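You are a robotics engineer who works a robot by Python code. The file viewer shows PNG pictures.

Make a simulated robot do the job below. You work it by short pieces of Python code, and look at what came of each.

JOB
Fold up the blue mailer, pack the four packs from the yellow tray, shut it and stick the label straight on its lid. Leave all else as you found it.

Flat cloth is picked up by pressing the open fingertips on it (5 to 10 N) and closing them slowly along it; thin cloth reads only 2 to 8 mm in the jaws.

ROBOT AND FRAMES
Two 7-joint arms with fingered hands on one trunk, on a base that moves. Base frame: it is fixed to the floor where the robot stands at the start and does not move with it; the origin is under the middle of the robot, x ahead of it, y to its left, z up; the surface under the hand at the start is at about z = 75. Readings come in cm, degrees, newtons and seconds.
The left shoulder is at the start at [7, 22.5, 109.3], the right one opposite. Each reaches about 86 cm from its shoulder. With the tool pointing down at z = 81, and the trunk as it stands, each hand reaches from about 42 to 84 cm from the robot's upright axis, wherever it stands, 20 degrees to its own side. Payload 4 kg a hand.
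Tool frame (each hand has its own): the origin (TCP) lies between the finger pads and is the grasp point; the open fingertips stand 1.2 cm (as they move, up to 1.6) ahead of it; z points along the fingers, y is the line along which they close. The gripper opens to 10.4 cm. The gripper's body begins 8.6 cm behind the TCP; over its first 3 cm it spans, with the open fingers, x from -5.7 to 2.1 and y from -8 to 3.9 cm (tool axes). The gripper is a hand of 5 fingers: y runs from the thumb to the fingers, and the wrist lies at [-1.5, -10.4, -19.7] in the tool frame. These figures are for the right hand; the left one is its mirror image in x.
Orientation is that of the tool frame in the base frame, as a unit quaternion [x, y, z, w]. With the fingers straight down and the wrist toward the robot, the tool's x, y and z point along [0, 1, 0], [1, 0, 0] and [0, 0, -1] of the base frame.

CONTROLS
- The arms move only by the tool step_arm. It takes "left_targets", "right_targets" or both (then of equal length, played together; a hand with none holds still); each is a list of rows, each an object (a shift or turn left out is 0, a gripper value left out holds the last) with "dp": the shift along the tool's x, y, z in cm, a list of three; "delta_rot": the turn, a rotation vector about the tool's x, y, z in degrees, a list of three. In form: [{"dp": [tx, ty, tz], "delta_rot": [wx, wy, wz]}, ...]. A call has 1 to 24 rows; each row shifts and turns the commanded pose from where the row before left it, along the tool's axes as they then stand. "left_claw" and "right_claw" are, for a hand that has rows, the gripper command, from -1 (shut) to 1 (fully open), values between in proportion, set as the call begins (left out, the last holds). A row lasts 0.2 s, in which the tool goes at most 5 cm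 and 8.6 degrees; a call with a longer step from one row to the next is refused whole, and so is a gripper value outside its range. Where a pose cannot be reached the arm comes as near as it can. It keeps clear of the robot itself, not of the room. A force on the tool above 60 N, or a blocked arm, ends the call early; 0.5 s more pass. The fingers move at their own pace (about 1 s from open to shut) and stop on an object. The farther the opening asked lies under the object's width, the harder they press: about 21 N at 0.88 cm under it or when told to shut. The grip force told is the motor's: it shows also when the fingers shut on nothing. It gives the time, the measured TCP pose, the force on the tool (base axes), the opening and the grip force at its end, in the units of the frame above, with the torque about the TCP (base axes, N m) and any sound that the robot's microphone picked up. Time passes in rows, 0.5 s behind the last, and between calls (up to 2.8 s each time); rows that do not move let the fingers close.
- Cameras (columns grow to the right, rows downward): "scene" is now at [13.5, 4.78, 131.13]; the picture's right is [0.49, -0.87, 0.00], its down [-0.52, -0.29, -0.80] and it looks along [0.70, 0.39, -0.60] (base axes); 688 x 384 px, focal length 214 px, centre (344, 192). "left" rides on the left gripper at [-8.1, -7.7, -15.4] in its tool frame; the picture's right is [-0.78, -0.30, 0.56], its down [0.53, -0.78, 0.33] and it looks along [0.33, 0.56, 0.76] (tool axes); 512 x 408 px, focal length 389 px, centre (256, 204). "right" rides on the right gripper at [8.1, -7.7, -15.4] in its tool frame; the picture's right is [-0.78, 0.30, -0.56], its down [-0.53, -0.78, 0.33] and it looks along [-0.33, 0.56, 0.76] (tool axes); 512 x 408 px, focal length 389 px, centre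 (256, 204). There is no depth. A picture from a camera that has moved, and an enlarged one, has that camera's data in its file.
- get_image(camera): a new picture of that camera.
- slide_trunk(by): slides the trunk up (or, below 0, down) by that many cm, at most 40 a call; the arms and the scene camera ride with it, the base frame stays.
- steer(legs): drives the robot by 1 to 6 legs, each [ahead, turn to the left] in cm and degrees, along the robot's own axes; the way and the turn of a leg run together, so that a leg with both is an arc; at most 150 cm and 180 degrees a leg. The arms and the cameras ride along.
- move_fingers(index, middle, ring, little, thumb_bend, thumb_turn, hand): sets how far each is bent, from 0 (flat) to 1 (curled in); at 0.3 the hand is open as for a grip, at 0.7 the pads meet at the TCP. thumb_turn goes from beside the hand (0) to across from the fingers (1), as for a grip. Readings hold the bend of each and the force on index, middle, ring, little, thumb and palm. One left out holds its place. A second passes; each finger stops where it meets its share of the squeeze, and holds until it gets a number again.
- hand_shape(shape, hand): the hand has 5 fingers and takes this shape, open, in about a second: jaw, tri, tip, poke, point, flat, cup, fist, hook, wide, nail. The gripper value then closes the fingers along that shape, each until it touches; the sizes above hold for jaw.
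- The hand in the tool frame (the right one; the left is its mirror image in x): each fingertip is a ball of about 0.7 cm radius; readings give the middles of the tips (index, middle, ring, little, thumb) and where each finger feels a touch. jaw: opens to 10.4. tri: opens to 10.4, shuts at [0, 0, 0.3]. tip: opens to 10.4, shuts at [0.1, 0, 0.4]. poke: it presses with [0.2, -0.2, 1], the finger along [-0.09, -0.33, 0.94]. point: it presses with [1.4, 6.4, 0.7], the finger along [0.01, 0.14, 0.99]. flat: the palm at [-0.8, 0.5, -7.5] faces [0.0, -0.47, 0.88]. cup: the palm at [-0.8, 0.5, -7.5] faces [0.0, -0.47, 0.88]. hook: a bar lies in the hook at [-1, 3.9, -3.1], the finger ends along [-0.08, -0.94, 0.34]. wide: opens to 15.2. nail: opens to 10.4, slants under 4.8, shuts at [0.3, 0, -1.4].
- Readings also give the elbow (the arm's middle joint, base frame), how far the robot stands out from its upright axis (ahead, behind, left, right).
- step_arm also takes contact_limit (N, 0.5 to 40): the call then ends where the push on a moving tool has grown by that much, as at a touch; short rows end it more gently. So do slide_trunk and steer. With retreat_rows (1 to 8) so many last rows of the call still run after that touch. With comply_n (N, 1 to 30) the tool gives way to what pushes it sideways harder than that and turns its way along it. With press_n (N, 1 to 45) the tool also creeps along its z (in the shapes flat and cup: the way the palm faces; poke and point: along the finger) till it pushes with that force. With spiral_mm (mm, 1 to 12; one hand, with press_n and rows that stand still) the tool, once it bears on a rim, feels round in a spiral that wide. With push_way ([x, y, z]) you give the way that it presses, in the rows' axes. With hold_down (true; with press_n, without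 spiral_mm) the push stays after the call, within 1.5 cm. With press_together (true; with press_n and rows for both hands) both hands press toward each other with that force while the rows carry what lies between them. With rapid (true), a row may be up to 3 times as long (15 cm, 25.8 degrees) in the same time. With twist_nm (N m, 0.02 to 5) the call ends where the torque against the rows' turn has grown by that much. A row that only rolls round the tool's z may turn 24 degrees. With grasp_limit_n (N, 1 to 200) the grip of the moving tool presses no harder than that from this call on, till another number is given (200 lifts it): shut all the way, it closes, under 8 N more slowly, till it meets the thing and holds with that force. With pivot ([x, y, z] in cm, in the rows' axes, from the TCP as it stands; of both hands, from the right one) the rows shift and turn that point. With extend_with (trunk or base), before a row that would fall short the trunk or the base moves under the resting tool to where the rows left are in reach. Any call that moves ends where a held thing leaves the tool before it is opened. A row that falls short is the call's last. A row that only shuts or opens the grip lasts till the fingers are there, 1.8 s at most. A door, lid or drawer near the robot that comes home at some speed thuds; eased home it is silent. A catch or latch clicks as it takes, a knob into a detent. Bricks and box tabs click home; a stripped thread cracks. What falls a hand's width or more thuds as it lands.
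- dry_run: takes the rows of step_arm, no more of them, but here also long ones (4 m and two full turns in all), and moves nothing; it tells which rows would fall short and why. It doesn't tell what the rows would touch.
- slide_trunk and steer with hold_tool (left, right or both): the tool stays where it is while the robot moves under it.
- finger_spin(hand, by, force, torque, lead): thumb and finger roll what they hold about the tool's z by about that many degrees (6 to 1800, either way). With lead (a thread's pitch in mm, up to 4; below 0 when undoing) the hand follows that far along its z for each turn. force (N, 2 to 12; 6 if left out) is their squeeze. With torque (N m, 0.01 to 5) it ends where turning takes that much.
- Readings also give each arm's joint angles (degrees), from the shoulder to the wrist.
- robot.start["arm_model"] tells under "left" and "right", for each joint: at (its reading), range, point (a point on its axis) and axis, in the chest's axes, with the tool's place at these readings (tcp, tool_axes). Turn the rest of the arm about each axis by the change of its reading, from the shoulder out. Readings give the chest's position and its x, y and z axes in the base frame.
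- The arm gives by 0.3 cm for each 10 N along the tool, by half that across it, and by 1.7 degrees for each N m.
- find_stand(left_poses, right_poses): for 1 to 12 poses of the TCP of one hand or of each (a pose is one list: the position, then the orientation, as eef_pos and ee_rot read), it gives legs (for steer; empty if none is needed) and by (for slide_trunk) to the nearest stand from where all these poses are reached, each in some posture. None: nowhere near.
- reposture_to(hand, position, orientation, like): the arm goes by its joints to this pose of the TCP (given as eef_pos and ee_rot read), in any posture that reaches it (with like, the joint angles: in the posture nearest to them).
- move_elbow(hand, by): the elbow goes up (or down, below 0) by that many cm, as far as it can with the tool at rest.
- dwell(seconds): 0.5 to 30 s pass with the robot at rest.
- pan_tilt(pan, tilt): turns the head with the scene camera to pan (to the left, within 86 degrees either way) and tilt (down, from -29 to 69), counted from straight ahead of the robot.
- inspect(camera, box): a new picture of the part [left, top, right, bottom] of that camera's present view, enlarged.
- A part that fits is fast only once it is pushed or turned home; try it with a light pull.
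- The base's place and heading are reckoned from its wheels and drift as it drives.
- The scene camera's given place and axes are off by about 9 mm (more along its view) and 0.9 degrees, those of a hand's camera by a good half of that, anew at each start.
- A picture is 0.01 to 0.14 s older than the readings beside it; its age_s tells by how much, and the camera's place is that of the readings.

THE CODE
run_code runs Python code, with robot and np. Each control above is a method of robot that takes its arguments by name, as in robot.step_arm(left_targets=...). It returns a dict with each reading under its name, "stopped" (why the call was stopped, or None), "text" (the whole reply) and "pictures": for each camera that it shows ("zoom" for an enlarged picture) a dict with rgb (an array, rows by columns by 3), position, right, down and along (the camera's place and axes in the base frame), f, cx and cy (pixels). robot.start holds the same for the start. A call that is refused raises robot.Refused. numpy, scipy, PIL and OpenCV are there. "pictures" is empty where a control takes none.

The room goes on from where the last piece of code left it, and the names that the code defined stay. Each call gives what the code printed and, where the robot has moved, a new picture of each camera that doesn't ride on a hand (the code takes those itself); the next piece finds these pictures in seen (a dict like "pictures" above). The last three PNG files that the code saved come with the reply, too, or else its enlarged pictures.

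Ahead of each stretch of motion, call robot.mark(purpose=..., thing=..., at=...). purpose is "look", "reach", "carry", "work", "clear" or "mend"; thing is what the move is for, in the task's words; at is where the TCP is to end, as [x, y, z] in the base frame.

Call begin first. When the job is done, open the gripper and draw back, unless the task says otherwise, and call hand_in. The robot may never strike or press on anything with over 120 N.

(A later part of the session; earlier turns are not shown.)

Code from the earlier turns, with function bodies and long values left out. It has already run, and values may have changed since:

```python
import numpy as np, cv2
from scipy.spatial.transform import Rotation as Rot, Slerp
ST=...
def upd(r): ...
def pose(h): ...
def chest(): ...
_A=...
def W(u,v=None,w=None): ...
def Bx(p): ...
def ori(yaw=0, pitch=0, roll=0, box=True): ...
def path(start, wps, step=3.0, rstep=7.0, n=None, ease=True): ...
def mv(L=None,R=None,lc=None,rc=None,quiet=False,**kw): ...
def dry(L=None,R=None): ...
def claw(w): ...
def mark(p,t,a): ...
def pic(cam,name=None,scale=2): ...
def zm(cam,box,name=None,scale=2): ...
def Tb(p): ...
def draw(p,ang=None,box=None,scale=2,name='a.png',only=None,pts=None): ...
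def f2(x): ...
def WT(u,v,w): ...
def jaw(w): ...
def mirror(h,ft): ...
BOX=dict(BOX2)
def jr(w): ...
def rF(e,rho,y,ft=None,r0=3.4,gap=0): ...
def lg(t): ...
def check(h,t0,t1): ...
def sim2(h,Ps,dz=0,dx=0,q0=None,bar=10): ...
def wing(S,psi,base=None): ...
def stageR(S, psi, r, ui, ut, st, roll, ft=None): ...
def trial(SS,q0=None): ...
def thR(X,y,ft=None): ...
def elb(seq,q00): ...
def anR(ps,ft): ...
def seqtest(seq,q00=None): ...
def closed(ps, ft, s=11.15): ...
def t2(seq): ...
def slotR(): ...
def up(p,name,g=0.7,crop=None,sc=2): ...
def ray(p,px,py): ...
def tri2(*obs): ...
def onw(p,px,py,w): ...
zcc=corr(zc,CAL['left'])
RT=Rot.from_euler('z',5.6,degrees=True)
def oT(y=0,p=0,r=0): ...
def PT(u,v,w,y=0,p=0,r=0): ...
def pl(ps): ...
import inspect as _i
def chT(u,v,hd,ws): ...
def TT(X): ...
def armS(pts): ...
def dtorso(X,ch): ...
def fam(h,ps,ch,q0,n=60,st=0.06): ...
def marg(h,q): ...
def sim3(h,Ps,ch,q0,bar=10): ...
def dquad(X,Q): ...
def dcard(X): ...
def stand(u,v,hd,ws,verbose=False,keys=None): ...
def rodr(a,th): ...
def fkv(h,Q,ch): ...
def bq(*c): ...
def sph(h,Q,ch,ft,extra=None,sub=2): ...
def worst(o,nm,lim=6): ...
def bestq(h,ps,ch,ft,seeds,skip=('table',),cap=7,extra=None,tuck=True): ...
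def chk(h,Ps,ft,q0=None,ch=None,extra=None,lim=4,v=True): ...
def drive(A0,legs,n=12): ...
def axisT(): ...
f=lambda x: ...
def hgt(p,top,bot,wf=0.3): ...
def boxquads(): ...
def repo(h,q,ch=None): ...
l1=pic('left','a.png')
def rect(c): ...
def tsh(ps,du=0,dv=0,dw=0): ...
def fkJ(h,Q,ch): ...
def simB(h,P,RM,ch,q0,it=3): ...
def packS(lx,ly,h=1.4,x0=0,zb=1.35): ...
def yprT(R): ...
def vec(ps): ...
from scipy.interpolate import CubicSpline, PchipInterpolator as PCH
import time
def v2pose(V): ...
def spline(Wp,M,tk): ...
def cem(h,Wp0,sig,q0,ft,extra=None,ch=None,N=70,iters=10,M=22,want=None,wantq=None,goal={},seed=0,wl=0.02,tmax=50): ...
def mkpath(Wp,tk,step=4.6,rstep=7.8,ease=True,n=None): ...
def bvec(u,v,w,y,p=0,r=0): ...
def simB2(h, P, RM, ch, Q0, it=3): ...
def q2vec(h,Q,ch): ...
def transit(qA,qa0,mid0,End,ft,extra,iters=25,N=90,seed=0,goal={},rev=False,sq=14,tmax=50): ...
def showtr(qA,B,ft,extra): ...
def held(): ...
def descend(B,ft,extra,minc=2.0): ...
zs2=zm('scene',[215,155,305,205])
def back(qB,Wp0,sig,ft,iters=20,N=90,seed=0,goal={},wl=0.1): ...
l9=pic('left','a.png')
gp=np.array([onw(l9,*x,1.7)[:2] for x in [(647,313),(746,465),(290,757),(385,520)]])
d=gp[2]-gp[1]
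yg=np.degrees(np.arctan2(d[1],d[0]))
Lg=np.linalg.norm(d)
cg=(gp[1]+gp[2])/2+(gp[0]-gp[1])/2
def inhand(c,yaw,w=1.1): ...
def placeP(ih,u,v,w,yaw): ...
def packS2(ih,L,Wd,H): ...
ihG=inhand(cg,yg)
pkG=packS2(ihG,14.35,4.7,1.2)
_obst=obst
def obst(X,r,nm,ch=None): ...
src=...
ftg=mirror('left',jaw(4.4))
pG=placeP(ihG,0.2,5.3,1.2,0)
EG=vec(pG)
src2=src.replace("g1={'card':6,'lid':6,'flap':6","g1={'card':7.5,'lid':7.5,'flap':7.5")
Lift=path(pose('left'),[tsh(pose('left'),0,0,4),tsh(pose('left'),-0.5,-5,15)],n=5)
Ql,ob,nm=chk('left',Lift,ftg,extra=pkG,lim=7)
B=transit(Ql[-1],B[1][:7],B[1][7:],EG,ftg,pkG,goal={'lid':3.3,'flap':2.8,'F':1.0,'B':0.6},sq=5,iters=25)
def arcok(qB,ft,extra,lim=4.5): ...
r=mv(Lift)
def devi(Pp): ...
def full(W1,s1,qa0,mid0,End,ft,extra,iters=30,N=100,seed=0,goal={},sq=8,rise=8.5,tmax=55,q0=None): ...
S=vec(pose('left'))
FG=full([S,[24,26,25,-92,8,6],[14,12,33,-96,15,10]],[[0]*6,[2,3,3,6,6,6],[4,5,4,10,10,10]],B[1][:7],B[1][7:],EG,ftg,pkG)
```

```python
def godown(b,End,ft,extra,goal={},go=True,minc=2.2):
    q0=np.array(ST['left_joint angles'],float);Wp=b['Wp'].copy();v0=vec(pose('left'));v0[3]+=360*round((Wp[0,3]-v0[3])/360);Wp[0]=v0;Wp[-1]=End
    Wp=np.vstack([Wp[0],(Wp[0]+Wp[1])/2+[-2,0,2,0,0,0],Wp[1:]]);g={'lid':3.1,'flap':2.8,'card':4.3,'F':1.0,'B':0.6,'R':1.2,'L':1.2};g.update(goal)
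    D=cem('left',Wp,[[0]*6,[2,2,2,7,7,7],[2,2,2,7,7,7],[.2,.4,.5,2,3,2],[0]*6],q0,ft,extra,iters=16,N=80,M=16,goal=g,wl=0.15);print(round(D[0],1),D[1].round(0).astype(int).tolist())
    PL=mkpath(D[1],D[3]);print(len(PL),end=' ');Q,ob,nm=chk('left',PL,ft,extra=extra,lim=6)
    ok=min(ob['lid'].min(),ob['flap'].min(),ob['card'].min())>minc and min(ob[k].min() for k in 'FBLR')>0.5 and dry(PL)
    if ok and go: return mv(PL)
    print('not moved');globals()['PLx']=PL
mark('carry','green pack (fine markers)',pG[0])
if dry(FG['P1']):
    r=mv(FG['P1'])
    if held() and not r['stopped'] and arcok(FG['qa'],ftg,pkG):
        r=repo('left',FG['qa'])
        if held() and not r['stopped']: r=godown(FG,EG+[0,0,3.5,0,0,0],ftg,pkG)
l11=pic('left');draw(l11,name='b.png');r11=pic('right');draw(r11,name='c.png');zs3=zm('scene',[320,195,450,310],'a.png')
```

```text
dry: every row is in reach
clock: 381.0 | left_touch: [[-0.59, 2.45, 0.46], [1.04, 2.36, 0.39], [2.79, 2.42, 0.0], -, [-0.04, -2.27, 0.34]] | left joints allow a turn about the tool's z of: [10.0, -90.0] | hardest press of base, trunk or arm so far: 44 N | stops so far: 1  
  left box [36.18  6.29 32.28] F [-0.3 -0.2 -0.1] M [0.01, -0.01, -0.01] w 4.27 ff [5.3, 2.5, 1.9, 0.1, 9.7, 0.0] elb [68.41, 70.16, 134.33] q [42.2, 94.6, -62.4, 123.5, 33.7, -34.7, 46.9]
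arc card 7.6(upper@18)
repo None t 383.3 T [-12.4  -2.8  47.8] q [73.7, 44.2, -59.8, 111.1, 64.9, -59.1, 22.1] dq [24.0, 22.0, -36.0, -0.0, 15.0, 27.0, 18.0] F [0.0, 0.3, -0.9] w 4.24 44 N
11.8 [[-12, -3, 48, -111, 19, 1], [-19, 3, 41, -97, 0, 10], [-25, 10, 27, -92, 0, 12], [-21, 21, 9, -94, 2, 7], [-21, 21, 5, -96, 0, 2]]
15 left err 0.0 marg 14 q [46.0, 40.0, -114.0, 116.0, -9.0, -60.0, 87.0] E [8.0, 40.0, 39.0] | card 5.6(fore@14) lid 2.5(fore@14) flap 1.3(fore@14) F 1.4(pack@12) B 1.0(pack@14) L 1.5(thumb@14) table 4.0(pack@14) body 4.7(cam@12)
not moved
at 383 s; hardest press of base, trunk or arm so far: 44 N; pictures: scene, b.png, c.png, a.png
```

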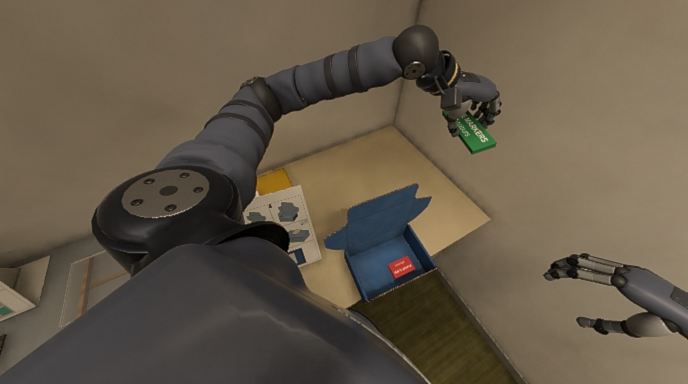

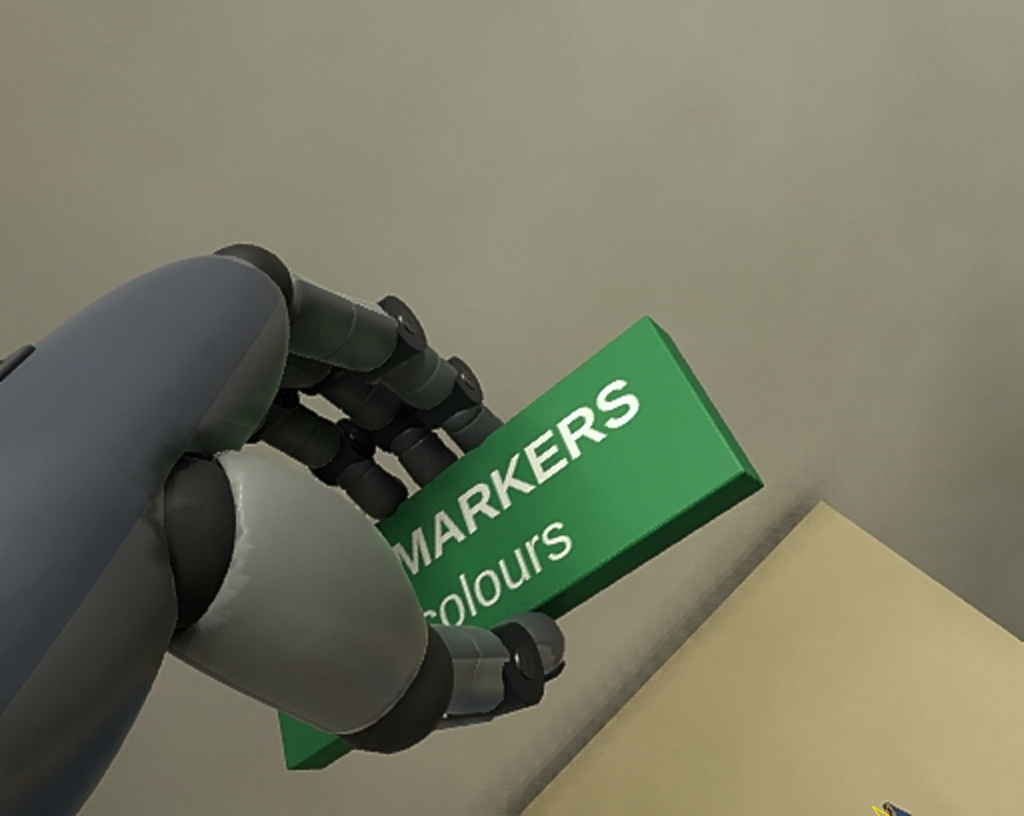

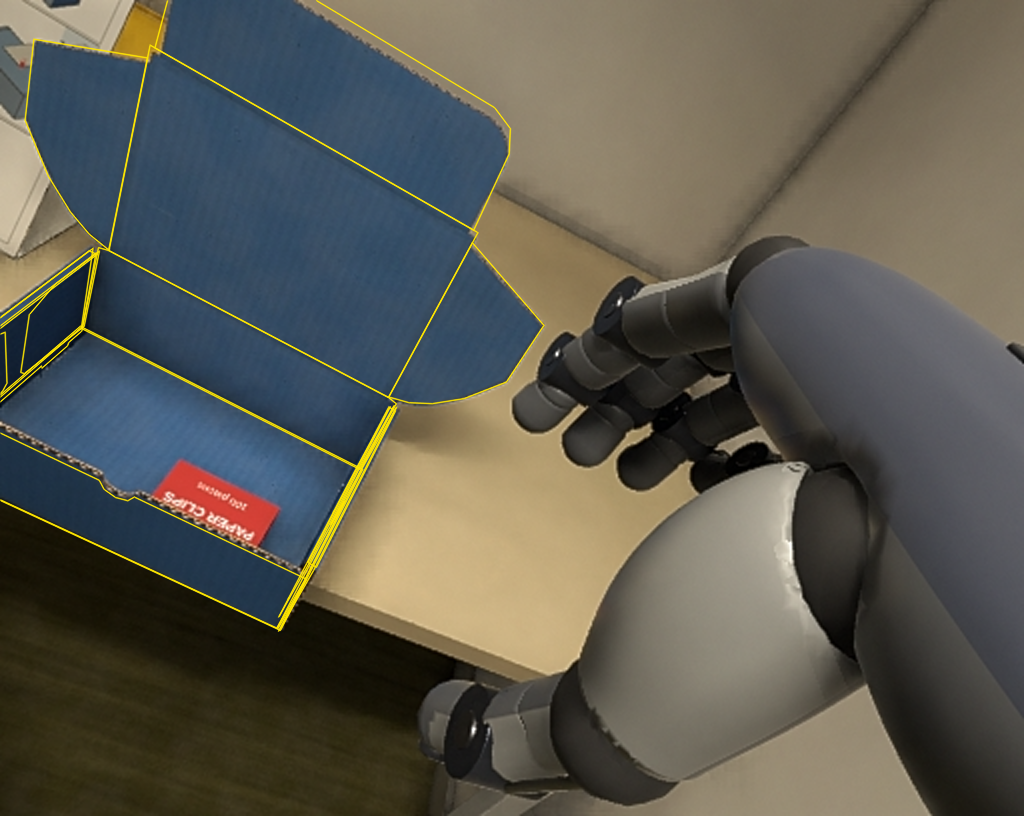

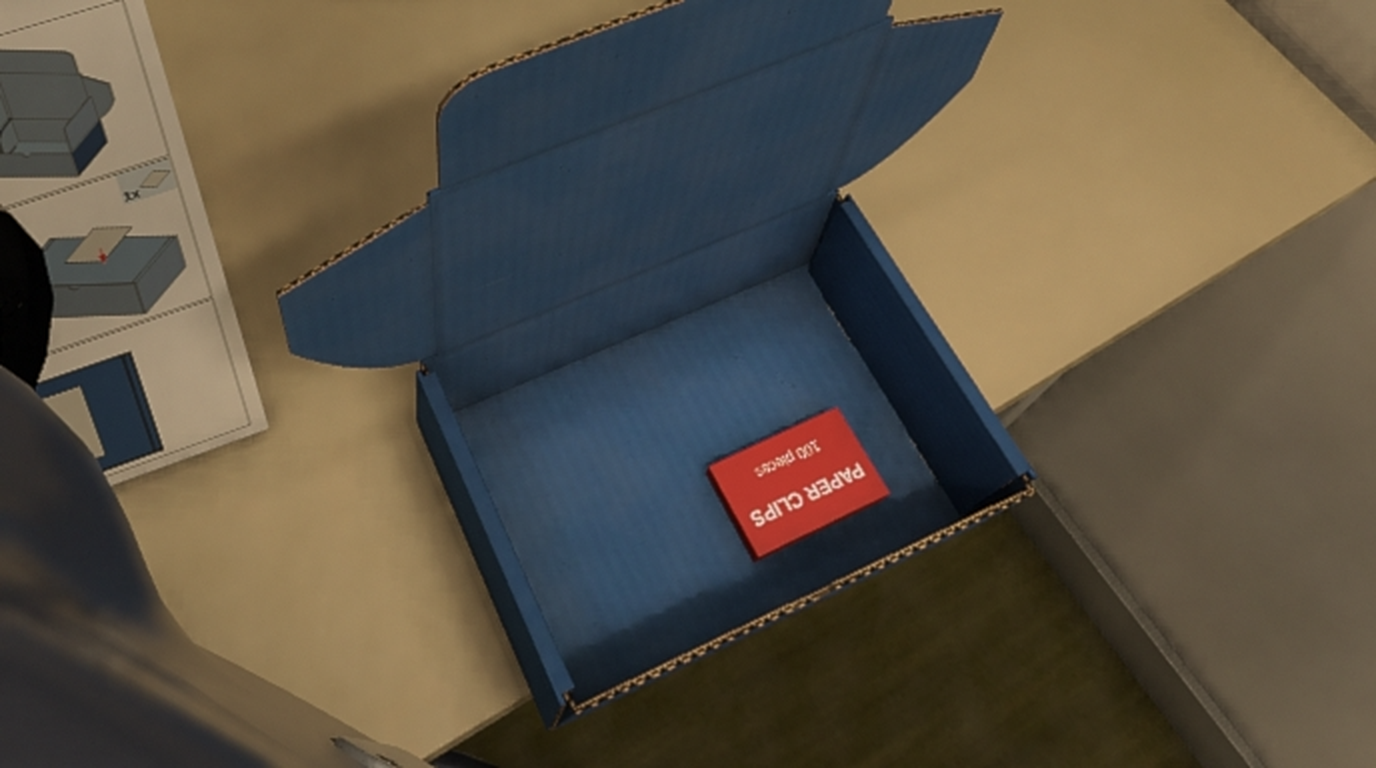

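```python
q0=np.array(ST['left_joint angles'],float);print(Tb(ST['left_elbow']))
F=fam('left',pose('left'),chest(),q0,n=36,st=0.04);Wp=FG['Wp'].copy();Wp[0]=vec(pose('left'));PLx=mkpath(Wp,FG['tk'])
for q,pts in F:
    e=TT(pts[3])
    if 38<e[2]<50: print(e.round(1),q.round(0).tolist(),end=' ');chk('left',PLx,ftg,q0=q,extra=pkG,lim=5)
```

```text
[11.86 35.16 52.2 ]
[10.6 34.4 48.9] [67.0, 41.0, -51.0, 111.0, 62.0, -65.0, 19.0] left err 0.0 marg 12 q [10.0, 39.0, -73.0, 109.0, -11.0, -51.0, 56.0] E [3.0, 52.0, 32.0] | card 2.6(upper@9) lid 3.3(fore@7) flap 0.1(fore@14) F 1.2(pack@14) B 0.8(pack@14) L 1.5(thumb@14) table 0.5(pack@14)
[ 9.8 33.9 47.4] [64.0, 39.0, -46.0, 111.0, 61.0, -68.0, 17.0] left err 0.0 marg 12 q [7.0, 38.0, -69.0, 109.0, -11.0, -50.0, 52.0] E [2.0, 53.0, 31.0] | card 2.3(upper@8) lid 3.2(fore@7) flap 0.5(fore@14) F 1.2(pack@14) B 0.8(pack@14) L 1.5(thumb@14) table 0.5(pack@14)
[ 8.9 33.4 45.9] [61.0, 36.0, -42.0, 111.0, 59.0, -71.0, 15.0] left err 0.0 marg 12 q [3.0, 37.0, -64.0, 109.0, -10.0, -50.0, 48.0] E [1.0, 54.0, 31.0] | card 2.2(upper@7) lid 3.2(fore@7) flap 0.9(fore@14) F 1.2(pack@14) B 0.8(pack@14) L 1.5(thumb@14) table 0.5(pack@14)
[ 7.9 32.9 44.5] [58.0, 34.0, -38.0, 111.0, 58.0, -74.0, 13.0] left err 0.0 marg 12 q [-0.0, 35.0, -59.0, 109.0, -9.0, -49.0, 44.0] E [-1.0, 55.0, 30.0] | card 2.4(upper@6) lid 3.2(fore@7) flap 1.3(fore@14) F 1.2(pack@14) B 0.8(pack@14) L 1.5(thumb@14) table 0.5(pack@14)
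[ 6.7 32.3 43.1] [56.0, 31.0, -34.0, 111.0, 56.0, -77.0, 11.0] left err 0.0 marg 12 q [-4.0, 33.0, -55.0, 109.0, -9.0, -49.0, 39.0] E [-2.0, 56.0, 29.0] | card 2.9(upper@5) lid 3.3(fore@7) flap 1.8(fore@14) F 1.2(pack@14) B 0.8(pack@14) L 1.5(thumb@14) table 0.5(pack@14)
[ 5.3 31.7 41.7] [54.0, 28.0, -30.0, 111.0, 54.0, -80.0, 9.0] left err 0.0 marg 12 q [-7.0, 31.0, -50.0, 109.0, -8.0, -48.0, 34.0] E [-4.0, 58.0, 29.0] | card 3.4(upper@4) lid 3.3(fore@6) flap 2.3(fore@14) F 1.2(pack@14) B 0.8(pack@14) L 1.5(thumb@14) table 0.5(pack@14)
[ 3.9 31.1 40.5] [52.0, 24.0, -27.0, 111.0, 52.0, -83.0, 7.0] left err 0.0 marg 12 q [-10.0, 29.0, -46.0, 109.0, -7.0, -48.0, 29.0] E [-5.0, 59.0, 29.0] | card 4.1(upper@3) lid 3.3(fore@5) flap 2.6(fore@14) F 1.2(pack@14) B 0.8(pack@14) L 1.5(thumb@14) table 0.5(pack@14)
[ 2.3 30.4 39.4] [50.0, 21.0, -23.0, 111.0, 50.0, -86.0, 4.0] left err 0.0 marg 12 q [-13.0, 26.0, -41.0, 109.0, -6.0, -47.0, 23.0] E [-7.0, 59.0, 28.0] | card 4.9(upper@3) lid 3.0(fore@5) flap 2.9(fore@14) F 1.2(pack@14) B 0.8(pack@14) L 1.5(thumb@14) table 0.5(pack@14)
[ 0.6 29.7 38.4] [49.0, 17.0, -20.0, 111.0, 47.0, -89.0, 1.0] left err 0.0 marg 12 q [-16.0, 23.0, -37.0, 109.0, -5.0, -47.0, 18.0] E [-9.0, 60.0, 28.0] | lid 2.4(fore@4) flap 3.2(fore@14) F 1.2(pack@14) B 0.8(pack@14) L 1.5(thumb@14) table 0.5(pack@14)
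at 383 s; hardest press of base, trunk or arm so far: 44 N; pictures: none, as the robot has not moved
```

```python
def elbow_to(w,h='left'):
    by=float(round(w-Tb(ST[h+'_elbow'])[2],1));r=upd(robot.move_elbow(hand=h,by=by));print('elbow',by,r['stopped'],ST['clock'],Tb(ST[h+'_elbow']).round(1),ST[h+'_joint angles']);return r
r=elbow_to(39.3)
if held() and not r['stopped']: r=godown(FG,EG+[0,0,3.5,0,0,0],ftg,pkG)
l11=pic('left');draw(l11,name='b.png');r11=pic('right');draw(r11,name='c.png');zs3=zm('scene',[320,195,450,310],'a.png')
```

```text
elbow -12.9 None 384.9 [ 2.4 30.7 39.6] [49.8, 21.5, -23.3, 111.1, 50.0, -86.0, 4.1]
8.8 [[-12, -3, 48, -111, 19, 1], [-21, 3, 40, -110, 15, 0], [-24, 9, 26, -105, 11, -1], [-21, 20, 9, -98, 1, 2], [-21, 21, 5, -96, 0, 2]]
14 left err 0.0 marg 14 q [-10.0, 31.0, -46.0, 116.0, -5.0, -53.0, 29.0] E [-4.0, 58.0, 29.0] | card 4.8(upper@4) lid 3.2(fore@5) flap 2.9(fore@13) F 1.4(pack@13) B 1.0(pack@12) L 1.5(thumb@13) table 3.9(pack@13)
dry: every row is in reach
clock: 388.0 | left_touch: [[-0.66, 2.48, 0.43], [1.08, 2.43, 0.43], [2.75, 2.4, 0.08], -, [0.01, -2.3, 0.31]] | left joints allow a turn about the tool's z of: [270.0, -70.0] | hardest press of base, trunk or arm so far: 44 N | stops so far: 1  
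  left box [-0.9   5.5   5.05] F [0.7 0.5 0.2] M [0.0, 0.0, 0.0] w 4.16 ff [5.2, 2.4, 1.3, 0.0, 8.9, 0.1] elb [50.96, 65.0, 104.05] q [-9.9, 30.6, -45.8, 114.9, -6.0, -52.3, 29.1]
at 388 s; hardest press of base, trunk or arm so far: 44 N; pictures: scene, b.png, c.png, a.png
```

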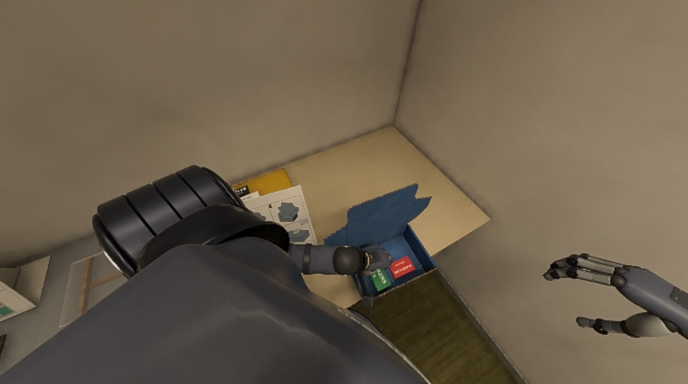

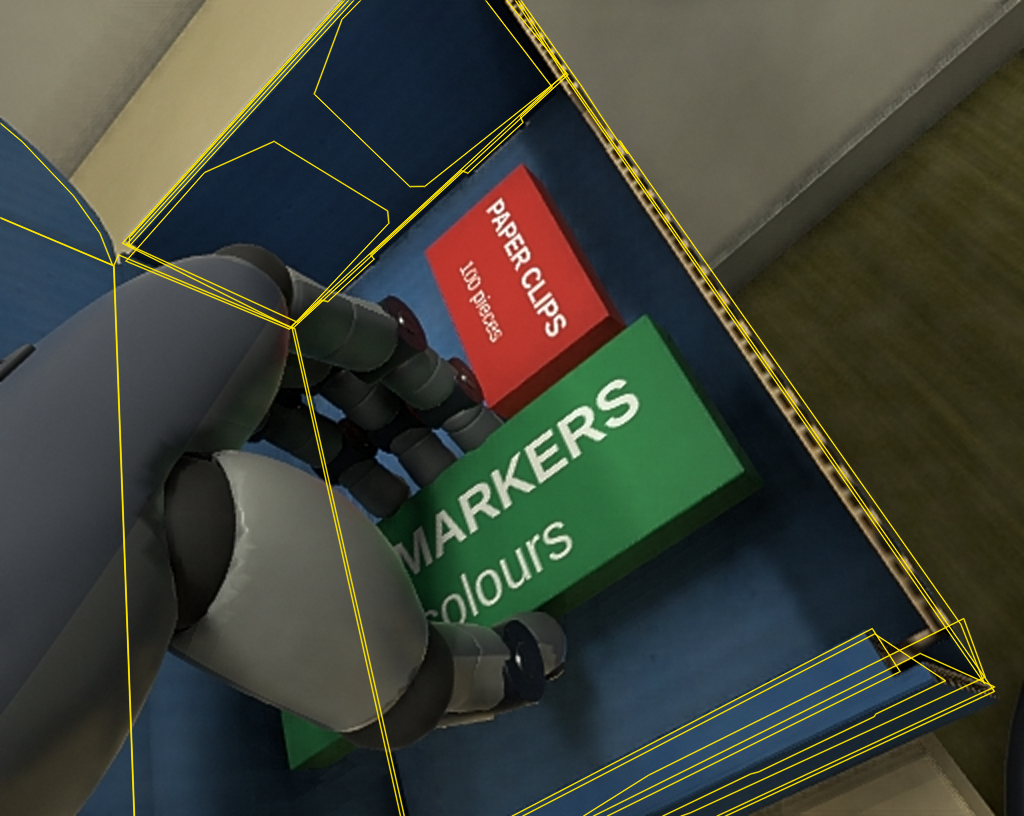

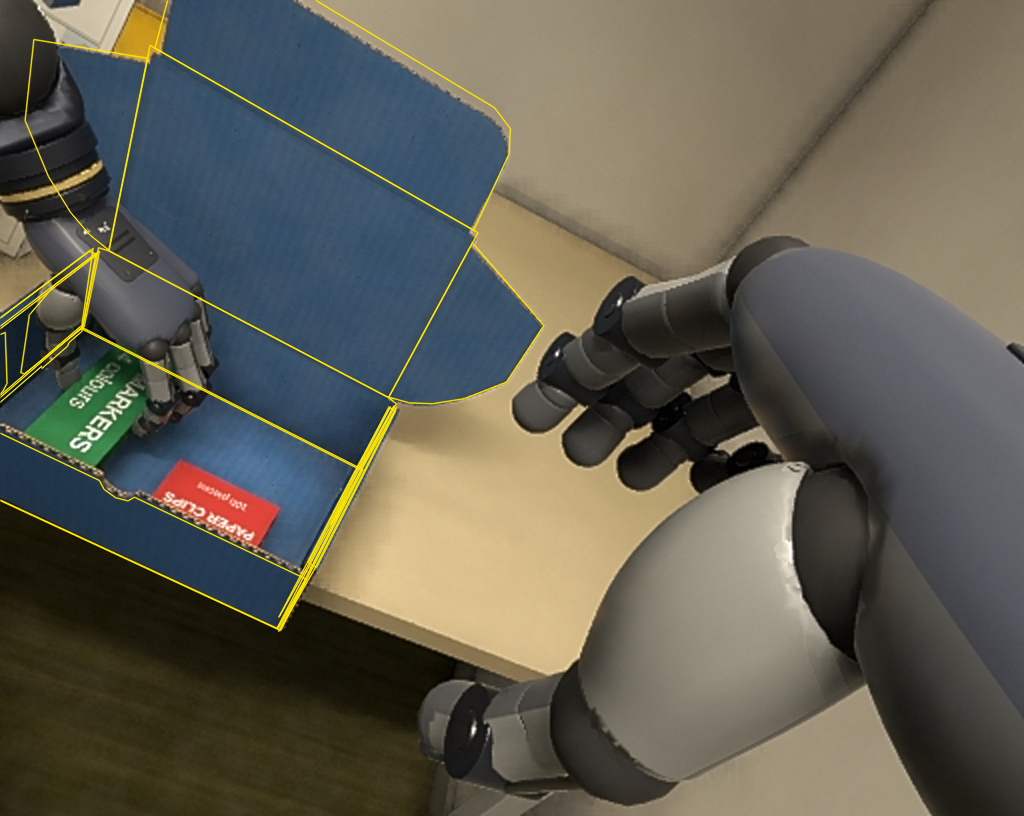

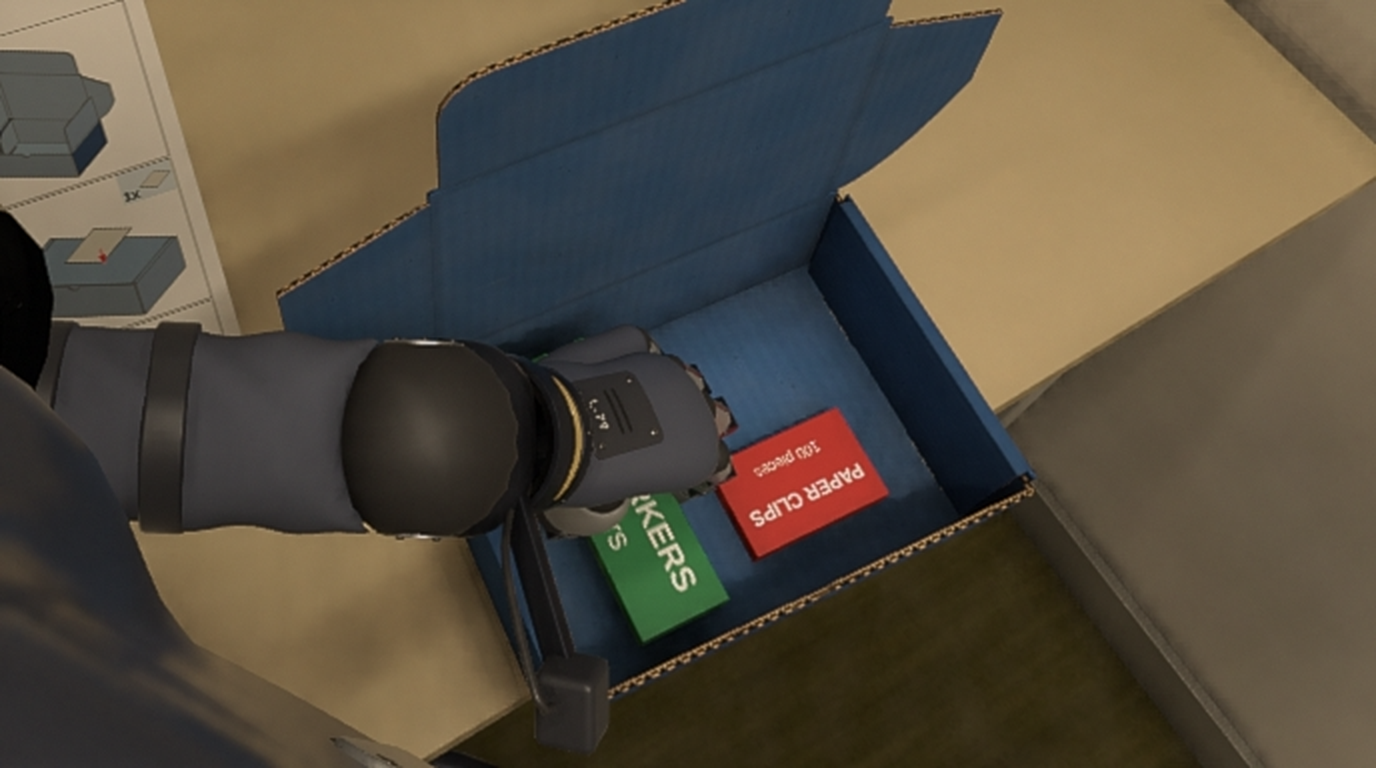

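```python
print('front end',[Bx(WT(*onw(zs3,*x,4.9)))[:2].round(1).tolist() for x in [(645,642),(727,601)]],'box front top',[Bx(WT(*onw(zs3,*x,8.4)))[:2].round(1).tolist() for x in [(612,694),(1030,486)]])
g=placeP(ihG,0.15,5.5,1.1,0)
r=mv(path(pose('left'),[g],n=3))
mark('clear','green pack (fine markers)',g[0])
g=pose('left');r=mv([g,g],lc=claw(5.6))
l12=pic('left');draw(l12,name='b.png',only=['F','B'])
zs4=zm('scene',[215,155,305,205])
for w in (2.0,2.6,3.0): print('black',[onw(zs2,*x,w)[:2].round(1).tolist() for x in [(490,465),(524,565),(262,545),(335,630)]],[onw(zs2,*x,0.4)[:2].round(1).tolist() for x in [(534,596),(352,657)]])
print('rim',[onw(zs2,*x,1.3)[:2].round(1).tolist() for x in [(220,505),(500,390),(1040,200)]])
print('bFR',Tb(tri2((zs2,490,465),(zcc,164,474))[0]).round(1),hgt(zs2,(524,565),(534,596),0.4))
```

```text
front end [[-6.9, 7.5], [-6.9, 3.0]] box front top [[-8.6, 10.6], [-8.5, -12.0]]
clock: 388.9 | left_touch: [[-0.64, 2.52, 0.41], [1.12, 2.55, 0.43], [2.63, 2.41, 0.12], -, [0.11, -2.31, 0.27]] | left joints allow a turn about the tool's z of: [260.0, -60.0] | hardest press of base, trunk or arm so far: 44 N | stops so far: 1  
  left box [-0.98  5.57  1.85] F [-0.7  0.7 -0.3] M [0.04, 0.01, -0.03] w 4.16 ff [5.3, 2.3, 1.3, 0.1, 8.9, 0.0] elb [50.33, 65.27, 103.54] q [-10.4, 29.2, -46.0, 108.7, -7.2, -46.9, 29.6]
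clock: 390.3 | left_mean force: [-0.24, -0.12, -0.24] | right_mean force: [0.29, 0.2, -0.02] | left joints allow a turn about the tool's z of: [260.0, -60.0] | hardest press of base, trunk or arm so far: 44 N | stops so far: 1  
  left box [-0.86  5.73  1.78] F [ 1.3 -0.   0.1] M [-0.03, -0.01, -0.01] w 5.59 ff [0.0, 0.0, 0.0, 0.0, 0.1, 0.0] elb [50.33, 65.27, 103.54] q [-10.4, 29.3, -45.9, 108.8, -7.2, -47.0, 29.7]
black [[37.8, 50.8], [33.8, 50.8], [38.0, 57.3], [34.0, 56.1]] [[33.9, 51.1], [34.2, 56.2]]
black [[37.3, 50.8], [33.2, 50.7], [37.4, 57.2], [33.5, 56.0]] [[33.9, 51.1], [34.2, 56.2]]
black [[36.9, 50.7], [32.9, 50.7], [37.1, 57.1], [33.1, 55.9]] [[33.9, 51.1], [34.2, 56.2]]
rim [[40.7, 58.3], [41.2, 50.0], [41.0, 33.2]]
bFR [39.1 50.7  1.2] (array([33.9, 51.1]), np.float64(1.35), np.float64(7.8))
at 390 s; hardest press of base, trunk or arm so far: 44 N; pictures: scene, b.png
```

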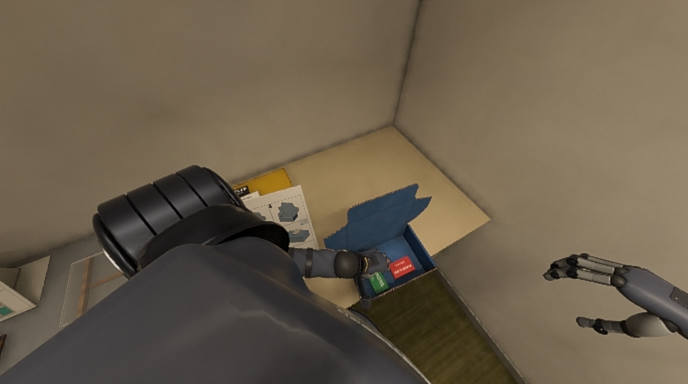

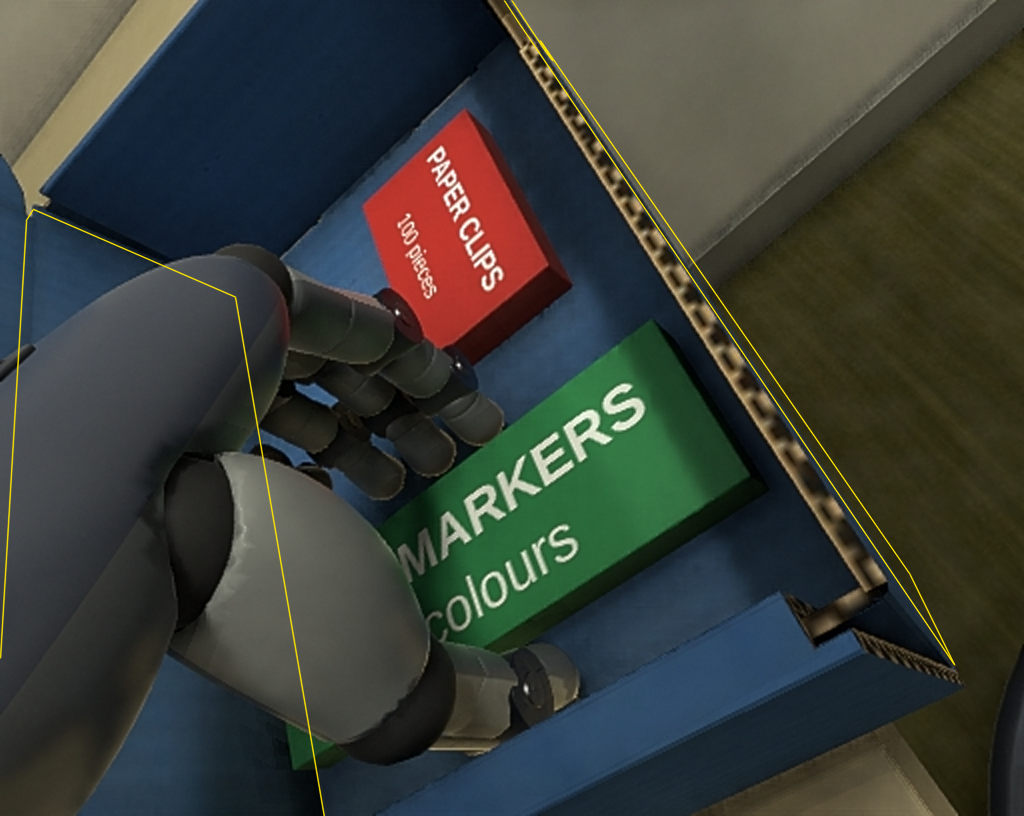

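```python
print('black bottom edge',[onw(l1,*x,0.45)[:2].round(2).tolist() for x in [(270,761),(318,742)]],'top near',[onw(l1,*x,1.8)[:2].round(2).tolist() for x in [(250,749),(290,731)]],'white far',[onw(l1,*x,1.65)[:2].round(2).tolist() for x in [(261,794),(345,757)]])
ft4=mirror('left',jaw(4.2))
for k,ps in {'k0':(np.array(W(3.7,-2.4,1.85)),ori(0)),'k0p':(np.array(W(3.7,-2.4,1.85)),ori(0,-5)),'k15':(np.array(W(3.6,-2.6,1.85)),ori(-15)),'w90':(np.array(W(-1,-3,3.3)),ori(-90)),'w90b':(np.array(W(-1,-1.5,3.3)),ori(-90,0,3)),'w45':(np.array(W(0,0,3.3)),ori(-45)),'w0':(np.array(W(-1,1,3.3)),ori(0))}.items():
    F=fam('left',ps,chest(),np.array([2,8,-47,93,-23,-100,110.]),n=16,st=0.05);Q=np.array([f[0] for f in F]);X,r,nm=sph('left',Q,chest(),ft4,None,sub=1);o=obst(X,r,nm,chest());print(k)
    for i in np.argsort(Q[:,2]):
        Ey=chest()[1].T@(F[i][1][3]-chest()[0]);bar=27.5-Ey[1]-max(Ey[0]-20,0)
        if -6<bar<1: print('   ',Q[i].round(0).tolist(),TT(F[i][1][3]).round(0).tolist(),'bar %.1f'%bar,worst({k:v[i:i+1] for k,v in o.items() if k!='table'},nm,5))
```

```text
black bottom edge [[34.12, 60.7], [33.97, 57.11]] top near [[34.7, 60.58], [34.65, 57.58]] white far [[32.4, 60.17], [32.4, 54.28]]
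k0
    [25.0, 12.0, -72.0, 82.0, -1.0, -103.0, 128.0] [-7.0, 38.0, 29.0] bar -1.5 lid 0.3(middle@0) flap -0.7(fore@0) B -0.7(middle@0)
    [22.0, 11.0, -67.0, 82.0, -6.0, -103.0, 124.0] [-8.0, 39.0, 28.0] bar 0.5 lid 0.3(middle@0) flap -0.7(fore@0) B -0.7(middle@0)
k0p
    [25.0, 14.0, -70.0, 84.0, 3.0, -100.0, 126.0] [-6.0, 39.0, 29.0] bar -2.5 lid -0.5(fore@0) flap -1.0(fore@0) B -0.8(middle@0)
    [21.0, 13.0, -65.0, 84.0, -2.0, -100.0, 122.0] [-7.0, 40.0, 28.0] bar -0.7 lid -0.2(middle@0) flap -1.0(fore@0) B -0.8(middle@0)
    [18.0, 11.0, -60.0, 84.0, -7.0, -100.0, 118.0] [-9.0, 41.0, 27.0] bar 0.2 lid -0.2(middle@0) flap -0.6(fore@0) B -0.8(middle@0)
k15
    [27.0, 17.0, -78.0, 87.0, -2.0, -97.0, 120.0] [-5.0, 38.0, 30.0] bar -4.5 lid -0.4(fore@0) flap -1.0(fore@0) B -0.8(ring@0)
    [23.0, 16.0, -73.0, 87.0, -6.0, -96.0, 116.0] [-6.0, 40.0, 29.0] bar -2.4 lid -0.0(ring@0) flap -1.3(fore@0) B -0.8(ring@0)
    [20.0, 15.0, -68.0, 87.0, -11.0, -96.0, 112.0] [-7.0, 41.0, 28.0] bar -1.6 lid -0.0(ring@0) flap -1.2(fore@0) B -0.8(ring@0)
    [16.0, 13.0, -63.0, 87.0, -15.0, -95.0, 108.0] [-8.0, 42.0, 27.0] bar -0.8 lid -0.0(ring@0) flap -0.5(fore@0) B -0.8(ring@0)
    [13.0, 11.0, -58.0, 87.0, -19.0, -94.0, 104.0] [-10.0, 44.0, 26.0] bar 0.2 lid -0.0(ring@0) flap 0.5(fore@0) B -0.8(ring@0)
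w90
    [3.0, 22.0, -48.0, 101.0, 1.0, -52.0, 27.0] [-6.0, 51.0, 27.0] bar -5.9 lid 2.0(fore@0) flap -0.5(fore@0) B 4.4(little@0) R 3.4(middle@0)
w90b
w45
    [12.0, 22.0, -68.0, 101.0, -18.0, -83.0, 89.0] [-5.0, 47.0, 28.0] bar -5.7 lid 2.2(little@0) flap 0.9(fore@0) F 4.8(thumb@0) B 2.2(little@0)
    [8.0, 20.0, -63.0, 101.0, -21.0, -81.0, 85.0] [-6.0, 48.0, 27.0] bar -4.9 lid 2.2(little@0) flap 1.9(fore@0) F 4.8(thumb@0) B 2.2(little@0)
    [4.0, 18.0, -58.0, 101.0, -24.0, -80.0, 81.0] [-8.0, 50.0, 26.0] bar -3.8 lid 2.2(little@0) flap 2.6(little@0) F 4.8(thumb@0) B 2.2(little@0)
    [0.0, 16.0, -53.0, 101.0, -26.0, -78.0, 77.0] [-10.0, 51.0, 26.0] bar -2.5 lid 2.2(little@0) flap 2.6(little@0) F 4.8(thumb@0) B 2.2(little@0)
    [-3.0, 13.0, -48.0, 101.0, -29.0, -76.0, 72.0] [-12.0, 52.0, 26.0] bar -1.0 lid 2.2(little@0) flap 2.6(little@0) F 4.8(thumb@0) B 2.2(little@0)
    [-7.0, 10.0, -44.0, 101.0, -31.0, -73.0, 68.0] [-14.0, 53.0, 25.0] bar 0.7 lid 2.2(little@0) flap 2.6(little@0) F 4.8(thumb@0) B 2.2(little@0)
w0
at 390 s; hardest press of base, trunk or arm so far: 44 N; pictures: none, as the robot has not moved
```

```python
S=vec(pose('left'));gK=np.array([36.0,54.7,1.7,1,0,0]);ft5=mirror('left',jaw(5.2))
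Wp0=[S,S+[-0.5,-0.3,9,0,2,2],[-24,10,28,-100,15,0],[-12,6,42,-90,15,0],[14,20,36,-45,5,0],[32,45,18,-8,0,0],gK+[0,0,8,0,0,0],gK]
sig=[[0]*6,[.3,.4,1,2,3,2],[2,3,3,12,10,10],[3,4,3,20,15,15],[5,5,4,25,15,15],[2,4,3,15,10,10],[0]*6,[0]*6]
for sd in (0,1):
    D=cem('left',Wp0,sig,np.array(ST['left_joint angles'],float),ft5,None,iters=26,N=80,M=28,goal={'lid':3.2,'flap':2.7,'card':4.5,'L':1.0,'B':1.0},wl=0.08,seed=sd,tmax=25);print(round(D[0],1),D[1].round(0).astype(int).tolist())
    PL=mkpath(D[1],D[3]);print(len(PL),end=' ');Q,ob,nm=chk('left',PL,ft5,lim=6);print(ob['card'].min(1).round(1));globals()['DK%d'%sd]=D
```

```text
17.7 [[-21, 21, 2, -96, 0, 2], [-22, 21, 7, -93, 6, -1], [-23, 12, 28, -121, 18, -10], [-5, 2, 37, -85, 7, -17], [14, 7, 34, -72, 18, 8], [31, 46, 18, -5, 6, 11], [36, 55, 10, 1, 0, 0], [36, 55, 2, 1, 0, 0]]
33 left err 0.0 marg 12 q [-4.0, 77.0, -64.0, 62.0, 6.0, -18.0, 140.0] E [12.0, 61.0, 49.0] | card 3.5(upper@5) lid 2.4(wrist@4) flap 3.5(fore@0) F 5.0(index@1) B 5.0(little@0) L 1.0(thumb@0) table 0.3(middle@32) back 2.8(middle@30) body 4.3(cam@2)
[ 9.8 10.1  8.4  5.7  3.6  3.5  4.5  5.3  6.3  7.4  8.4  9.5 10.4 11.3 12.  12.6 13.3 14.5 16.2 16.1 14.  12.8 11.9 10.9  9.8  9.8  9.4  9.4 10.1 10.6  9.
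  7.   5.9]
16.9 [[-21, 21, 2, -96, 0, 2], [-21, 20, 12, -101, 9, 0], [-23, 11, 31, -127, 22, -9], [-12, 8, 40, -109, 8, -16], [10, 14, 34, -64, 5, -8], [32, 44, 18, -10, -1, 3], [36, 55, 10, 1, 0, 0], [36, 55, 2, 1, 0, 0]]
32 left err 0.0 marg 11 q [13.0, 78.0, -87.0, 62.0, 1.0, -18.0, 153.0] E [13.0, 59.0, 50.0] | card 3.7(upper@4) lid 2.2(wrist@4) flap 2.6(fore@0) F 6.0(index@0) B 4.6(little@0) L 1.1(thumb@0) table 0.3(middle@31) back 2.8(middle@29) body 5.0(cam@2)
[ 8.8  8.2  7.1  5.2  3.7  3.9  5.6  7.1  9.2 11.5 13.3 14.5 15.6 16.8 18.1 18.5 16.4 14.5 12.5 11.1 10.7 11.6 13.2 13.4 13.4 12.8 12.1 11.6 10.9  9.   7.3
  6.4]
at 390 s; hardest press of base, trunk or arm so far: 44 N; pictures: none, as the robot has not moved
```

```python
Wp0=DK1[1].copy();Wp0=np.vstack([Wp0[:2],[[-24,15,21,-115,16,-2]],Wp0[2:6],gK+[0,0,11,0,0,0],gK])
sig=[[0]*6,[.3,.4,1,2,3,2],[1.5,2,2,6,6,6],[1.5,2,2,7,7,7],[2,3,2,10,8,8],[3,3,3,10,8,8],[1.5,3,2,8,6,6],[0]*6,[0]*6]
D=cem('left',Wp0,sig,np.array(ST['left_joint angles'],float),ft5,None,iters=30,N=70,M=36,goal={'lid':3.3,'flap':2.7,'card':4.6,'L':1.0,'B':1.0,'back':2.5},wl=0.06,tmax=40);print(round(D[0],1),D[1].round(0).astype(int).tolist())
PL=mkpath(D[1],D[3]);Q,ob,nm=chk('left',PL,ft5,lim=6);DK=D
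def seg(D,i0,i1,**kw):
    f=PCH(D[3],D[1],axis=0);t=np.linspace(D[3][i0],D[3][i1],25);return mkpath(f(t),np.linspace(0,1,25),**kw)
Pa=seg(D,0,4);Pb=seg(D,4,7);print(len(Pa),len(Pb));Q,ob,nm=chk('left',Pa+Pb,ft5,lim=6)
if min(ob['lid'].min(),ob['flap'].min())>2.4 and ob['card'].min()>3.5 and dry(Pa):
    mark('reach','black pack (staples)',WT(*gK[:3]))
    r=mv(Pa);r13=pic('right');draw(r13,name='c.png')
    Q,ob,nm=chk('left',Pb,ft5,lim=6)
    if not r['stopped'] and ob['card'].min()>4 and ob['lid'].min()>3 and dry(Pb): r=mv(Pb)
    print(Tb(ST['left_elbow']));l13=pic('left','a.png')
```

```text
11.9 [[-21, 21, 2, -96, 0, 2], [-22, 20, 12, -100, 9, 5], [-24, 16, 22, -117, 20, -6], [-21, 11, 32, -131, 18, -14], [-11, 14, 36, -121, 15, -14], [7, 20, 27, -76, 2, 2], [30, 43, 20, -9, 0, 4], [36, 55, 13, 1, 0, 0], [36, 55, 2, 1, 0, 0]]
left err 0.0 marg 11 q [18.0, 78.0, -94.0, 62.0, -1.0, -18.0, 156.0] E [13.0, 59.0, 50.0] | card 3.7(upper@5) lid 2.4(thumb@10) flap 3.3(fore@0) F 5.5(index@1) B 4.8(little@0) L 1.1(thumb@0) table 0.3(middle@33) back 2.8(middle@30) body 3.4(cam@3)
13 21
left err 0.0 marg 11 q [22.0, 97.0, -91.0, 83.0, 14.0, -21.0, 137.0] E [13.0, 62.0, 60.0] | card 3.8(upper@6) lid 2.3(thumb@11) flap 3.3(fore@0) F 5.5(index@1) B 4.8(little@0) L 1.1(thumb@0) table 2.3(thumb@0) back 2.8(middle@33) body 3.4(cam@3)
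at 390 s; hardest press of base, trunk or arm so far: 44 N; pictures: none, as the robot has not moved
```

```python
best=None
for dw3,dw4,du3,dw5 in [(0,2,0,3),(1,2,0,3),(1,3,-1,3),(0,3,-1,4),(-1,2,0,3)]:
    Wp=DK[1].copy();Wp[3,2]+=dw3;Wp[4,2]+=dw4;Wp[3,0]+=du3;Wp[5,2]+=dw5;Dx=(0,Wp,0,DK[3]);Pa=seg(Dx,0,4);Pb=seg(Dx,4,7);Q,ob,nm=chk('left',Pa+Pb,ft5,lim=5)
    s=min(ob['lid'].min(),3.3)+min(ob['card'].min(),4.5)*0.5+0.05*min(marg('left',q) for q in Q)
    if best is None or s>best[0]: best=(s,Dx)
DK=best[1];Pa=seg(DK,0,4);Pb=seg(DK,4,7);Q,ob,nm=chk('left',Pa+Pb,ft5,lim=6)
if min(ob['lid'].min(),ob['flap'].min())>2.4 and ob['card'].min()>3.3 and dry(Pa):
    mark('reach','black pack (staples)',WT(*gK[:3]))
    r=mv(Pa);r13=pic('right');draw(r13,name='c.png')
    Q,ob,nm=chk('left',Pb,ft5,lim=6)
    if not r['stopped'] and ob['card'].min()>4 and ob['lid'].min()>2.5 and dry(Pb): r=mv(Pb)
    print(Tb(ST['left_elbow']));l13=pic('left','a.png')
```

```text
left err 0.0 marg 11 q [26.0, 97.0, -94.0, 83.0, 15.0, -21.0, 136.0] E [13.0, 63.0, 60.0] | card 3.8(upper@5) lid 2.6(wrist@6) flap 3.3(fore@0) B 4.8(little@0) L 1.1(thumb@0) table 2.3(thumb@0) back 2.8(middle@33) body 3.4(cam@3)
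left err 0.0 marg 11 q [25.0, 97.0, -94.0, 83.0, 15.0, -21.0, 136.0] E [13.0, 63.0, 60.0] | card 3.8(upper@5) lid 2.6(wrist@6) flap 3.3(fore@0) B 4.8(little@0) L 1.1(thumb@0) table 2.3(thumb@0) back 2.8(middle@33) body 3.4(cam@3)
left err 0.0 marg 11 q [25.0, 97.0, -93.0, 83.0, 15.0, -21.0, 136.0] E [13.0, 63.0, 60.0] | card 3.7(upper@5) lid 2.8(fore@5) flap 3.3(fore@0) B 4.8(little@0) L 1.1(thumb@0) table 2.4(thumb@0) back 2.8(middle@33) body 3.4(cam@3)
left err 0.0 marg 11 q [27.0, 97.0, -95.0, 83.0, 15.0, -21.0, 136.0] E [13.0, 63.0, 60.0] | card 3.7(upper@5) lid 2.8(wrist@6) flap 3.3(fore@0) B 4.8(little@0) L 1.1(thumb@0) table 2.4(thumb@0) back 2.8(middle@33) body 3.4(cam@3)
left err 0.0 marg 11 q [26.0, 97.0, -94.0, 83.0, 15.0, -21.0, 136.0] E [13.0, 63.0, 60.0] | card 3.8(upper@5) lid 2.5(wrist@6) flap 3.3(fore@0) B 4.8(little@0) L 1.1(thumb@0) table 2.3(thumb@0) back 2.8(middle@33) body 3.4(cam@3)
left err 0.0 marg 11 q [25.0, 97.0, -93.0, 83.0, 15.0, -21.0, 136.0] E [13.0, 63.0, 60.0] | card 3.7(upper@5) lid 2.8(fore@5) flap 3.3(fore@0) F 5.5(index@1) B 4.8(little@0) L 1.1(thumb@0) table 2.4(thumb@0) back 2.8(middle@33) body 3.4(cam@3)
dry: every row is in reach
clock: 393.5 | left joints allow a turn about the tool's z of: [180.0, -150.0] | hardest press of base, trunk or arm so far: 44 N | stops so far: 1  
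  left box [ 9.22 -1.38 39.52] F [-0.5  0.2  0. ] M [-0.01, 0.02, -0.01] w 5.58 ff [0.0, 0.0, 0.0, 0.0, 0.0, 0.0] elb [70.6, 58.73, 123.75] q [43.9, 66.6, -42.5, 125.1, 96.9, -52.0, -5.4]
left err 0.0 marg 12 q [24.0, 97.0, -92.0, 83.0, 16.0, -21.0, 135.0] E [13.0, 63.0, 60.0] | card 5.8(thumb@9) lid 6.0(thumb@0) back 2.8(middle@20)
dry: every row is in reach
clock: 398.3 | left joints allow a turn about the tool's z of: [10.0, -120.0] | hardest press of base, trunk or arm so far: 44 N | stops so far: 1  
  left box [52.75 43.56 12.4 ] F [ 0.8 -0.2 -0.1] M [-0.01, 0.01, -0.02] w 5.58 ff [0.0, 0.1, 0.0, 0.1, 0.1, 0.0] elb [67.45, 70.71, 134.45] q [21.9, 96.9, -90.5, 83.2, 15.3, -21.1, 136.4]
[12.57 62.53 59.56]
at 398 s; hardest press of base, trunk or arm so far: 44 N; pictures: scene, c.png, a.png
```

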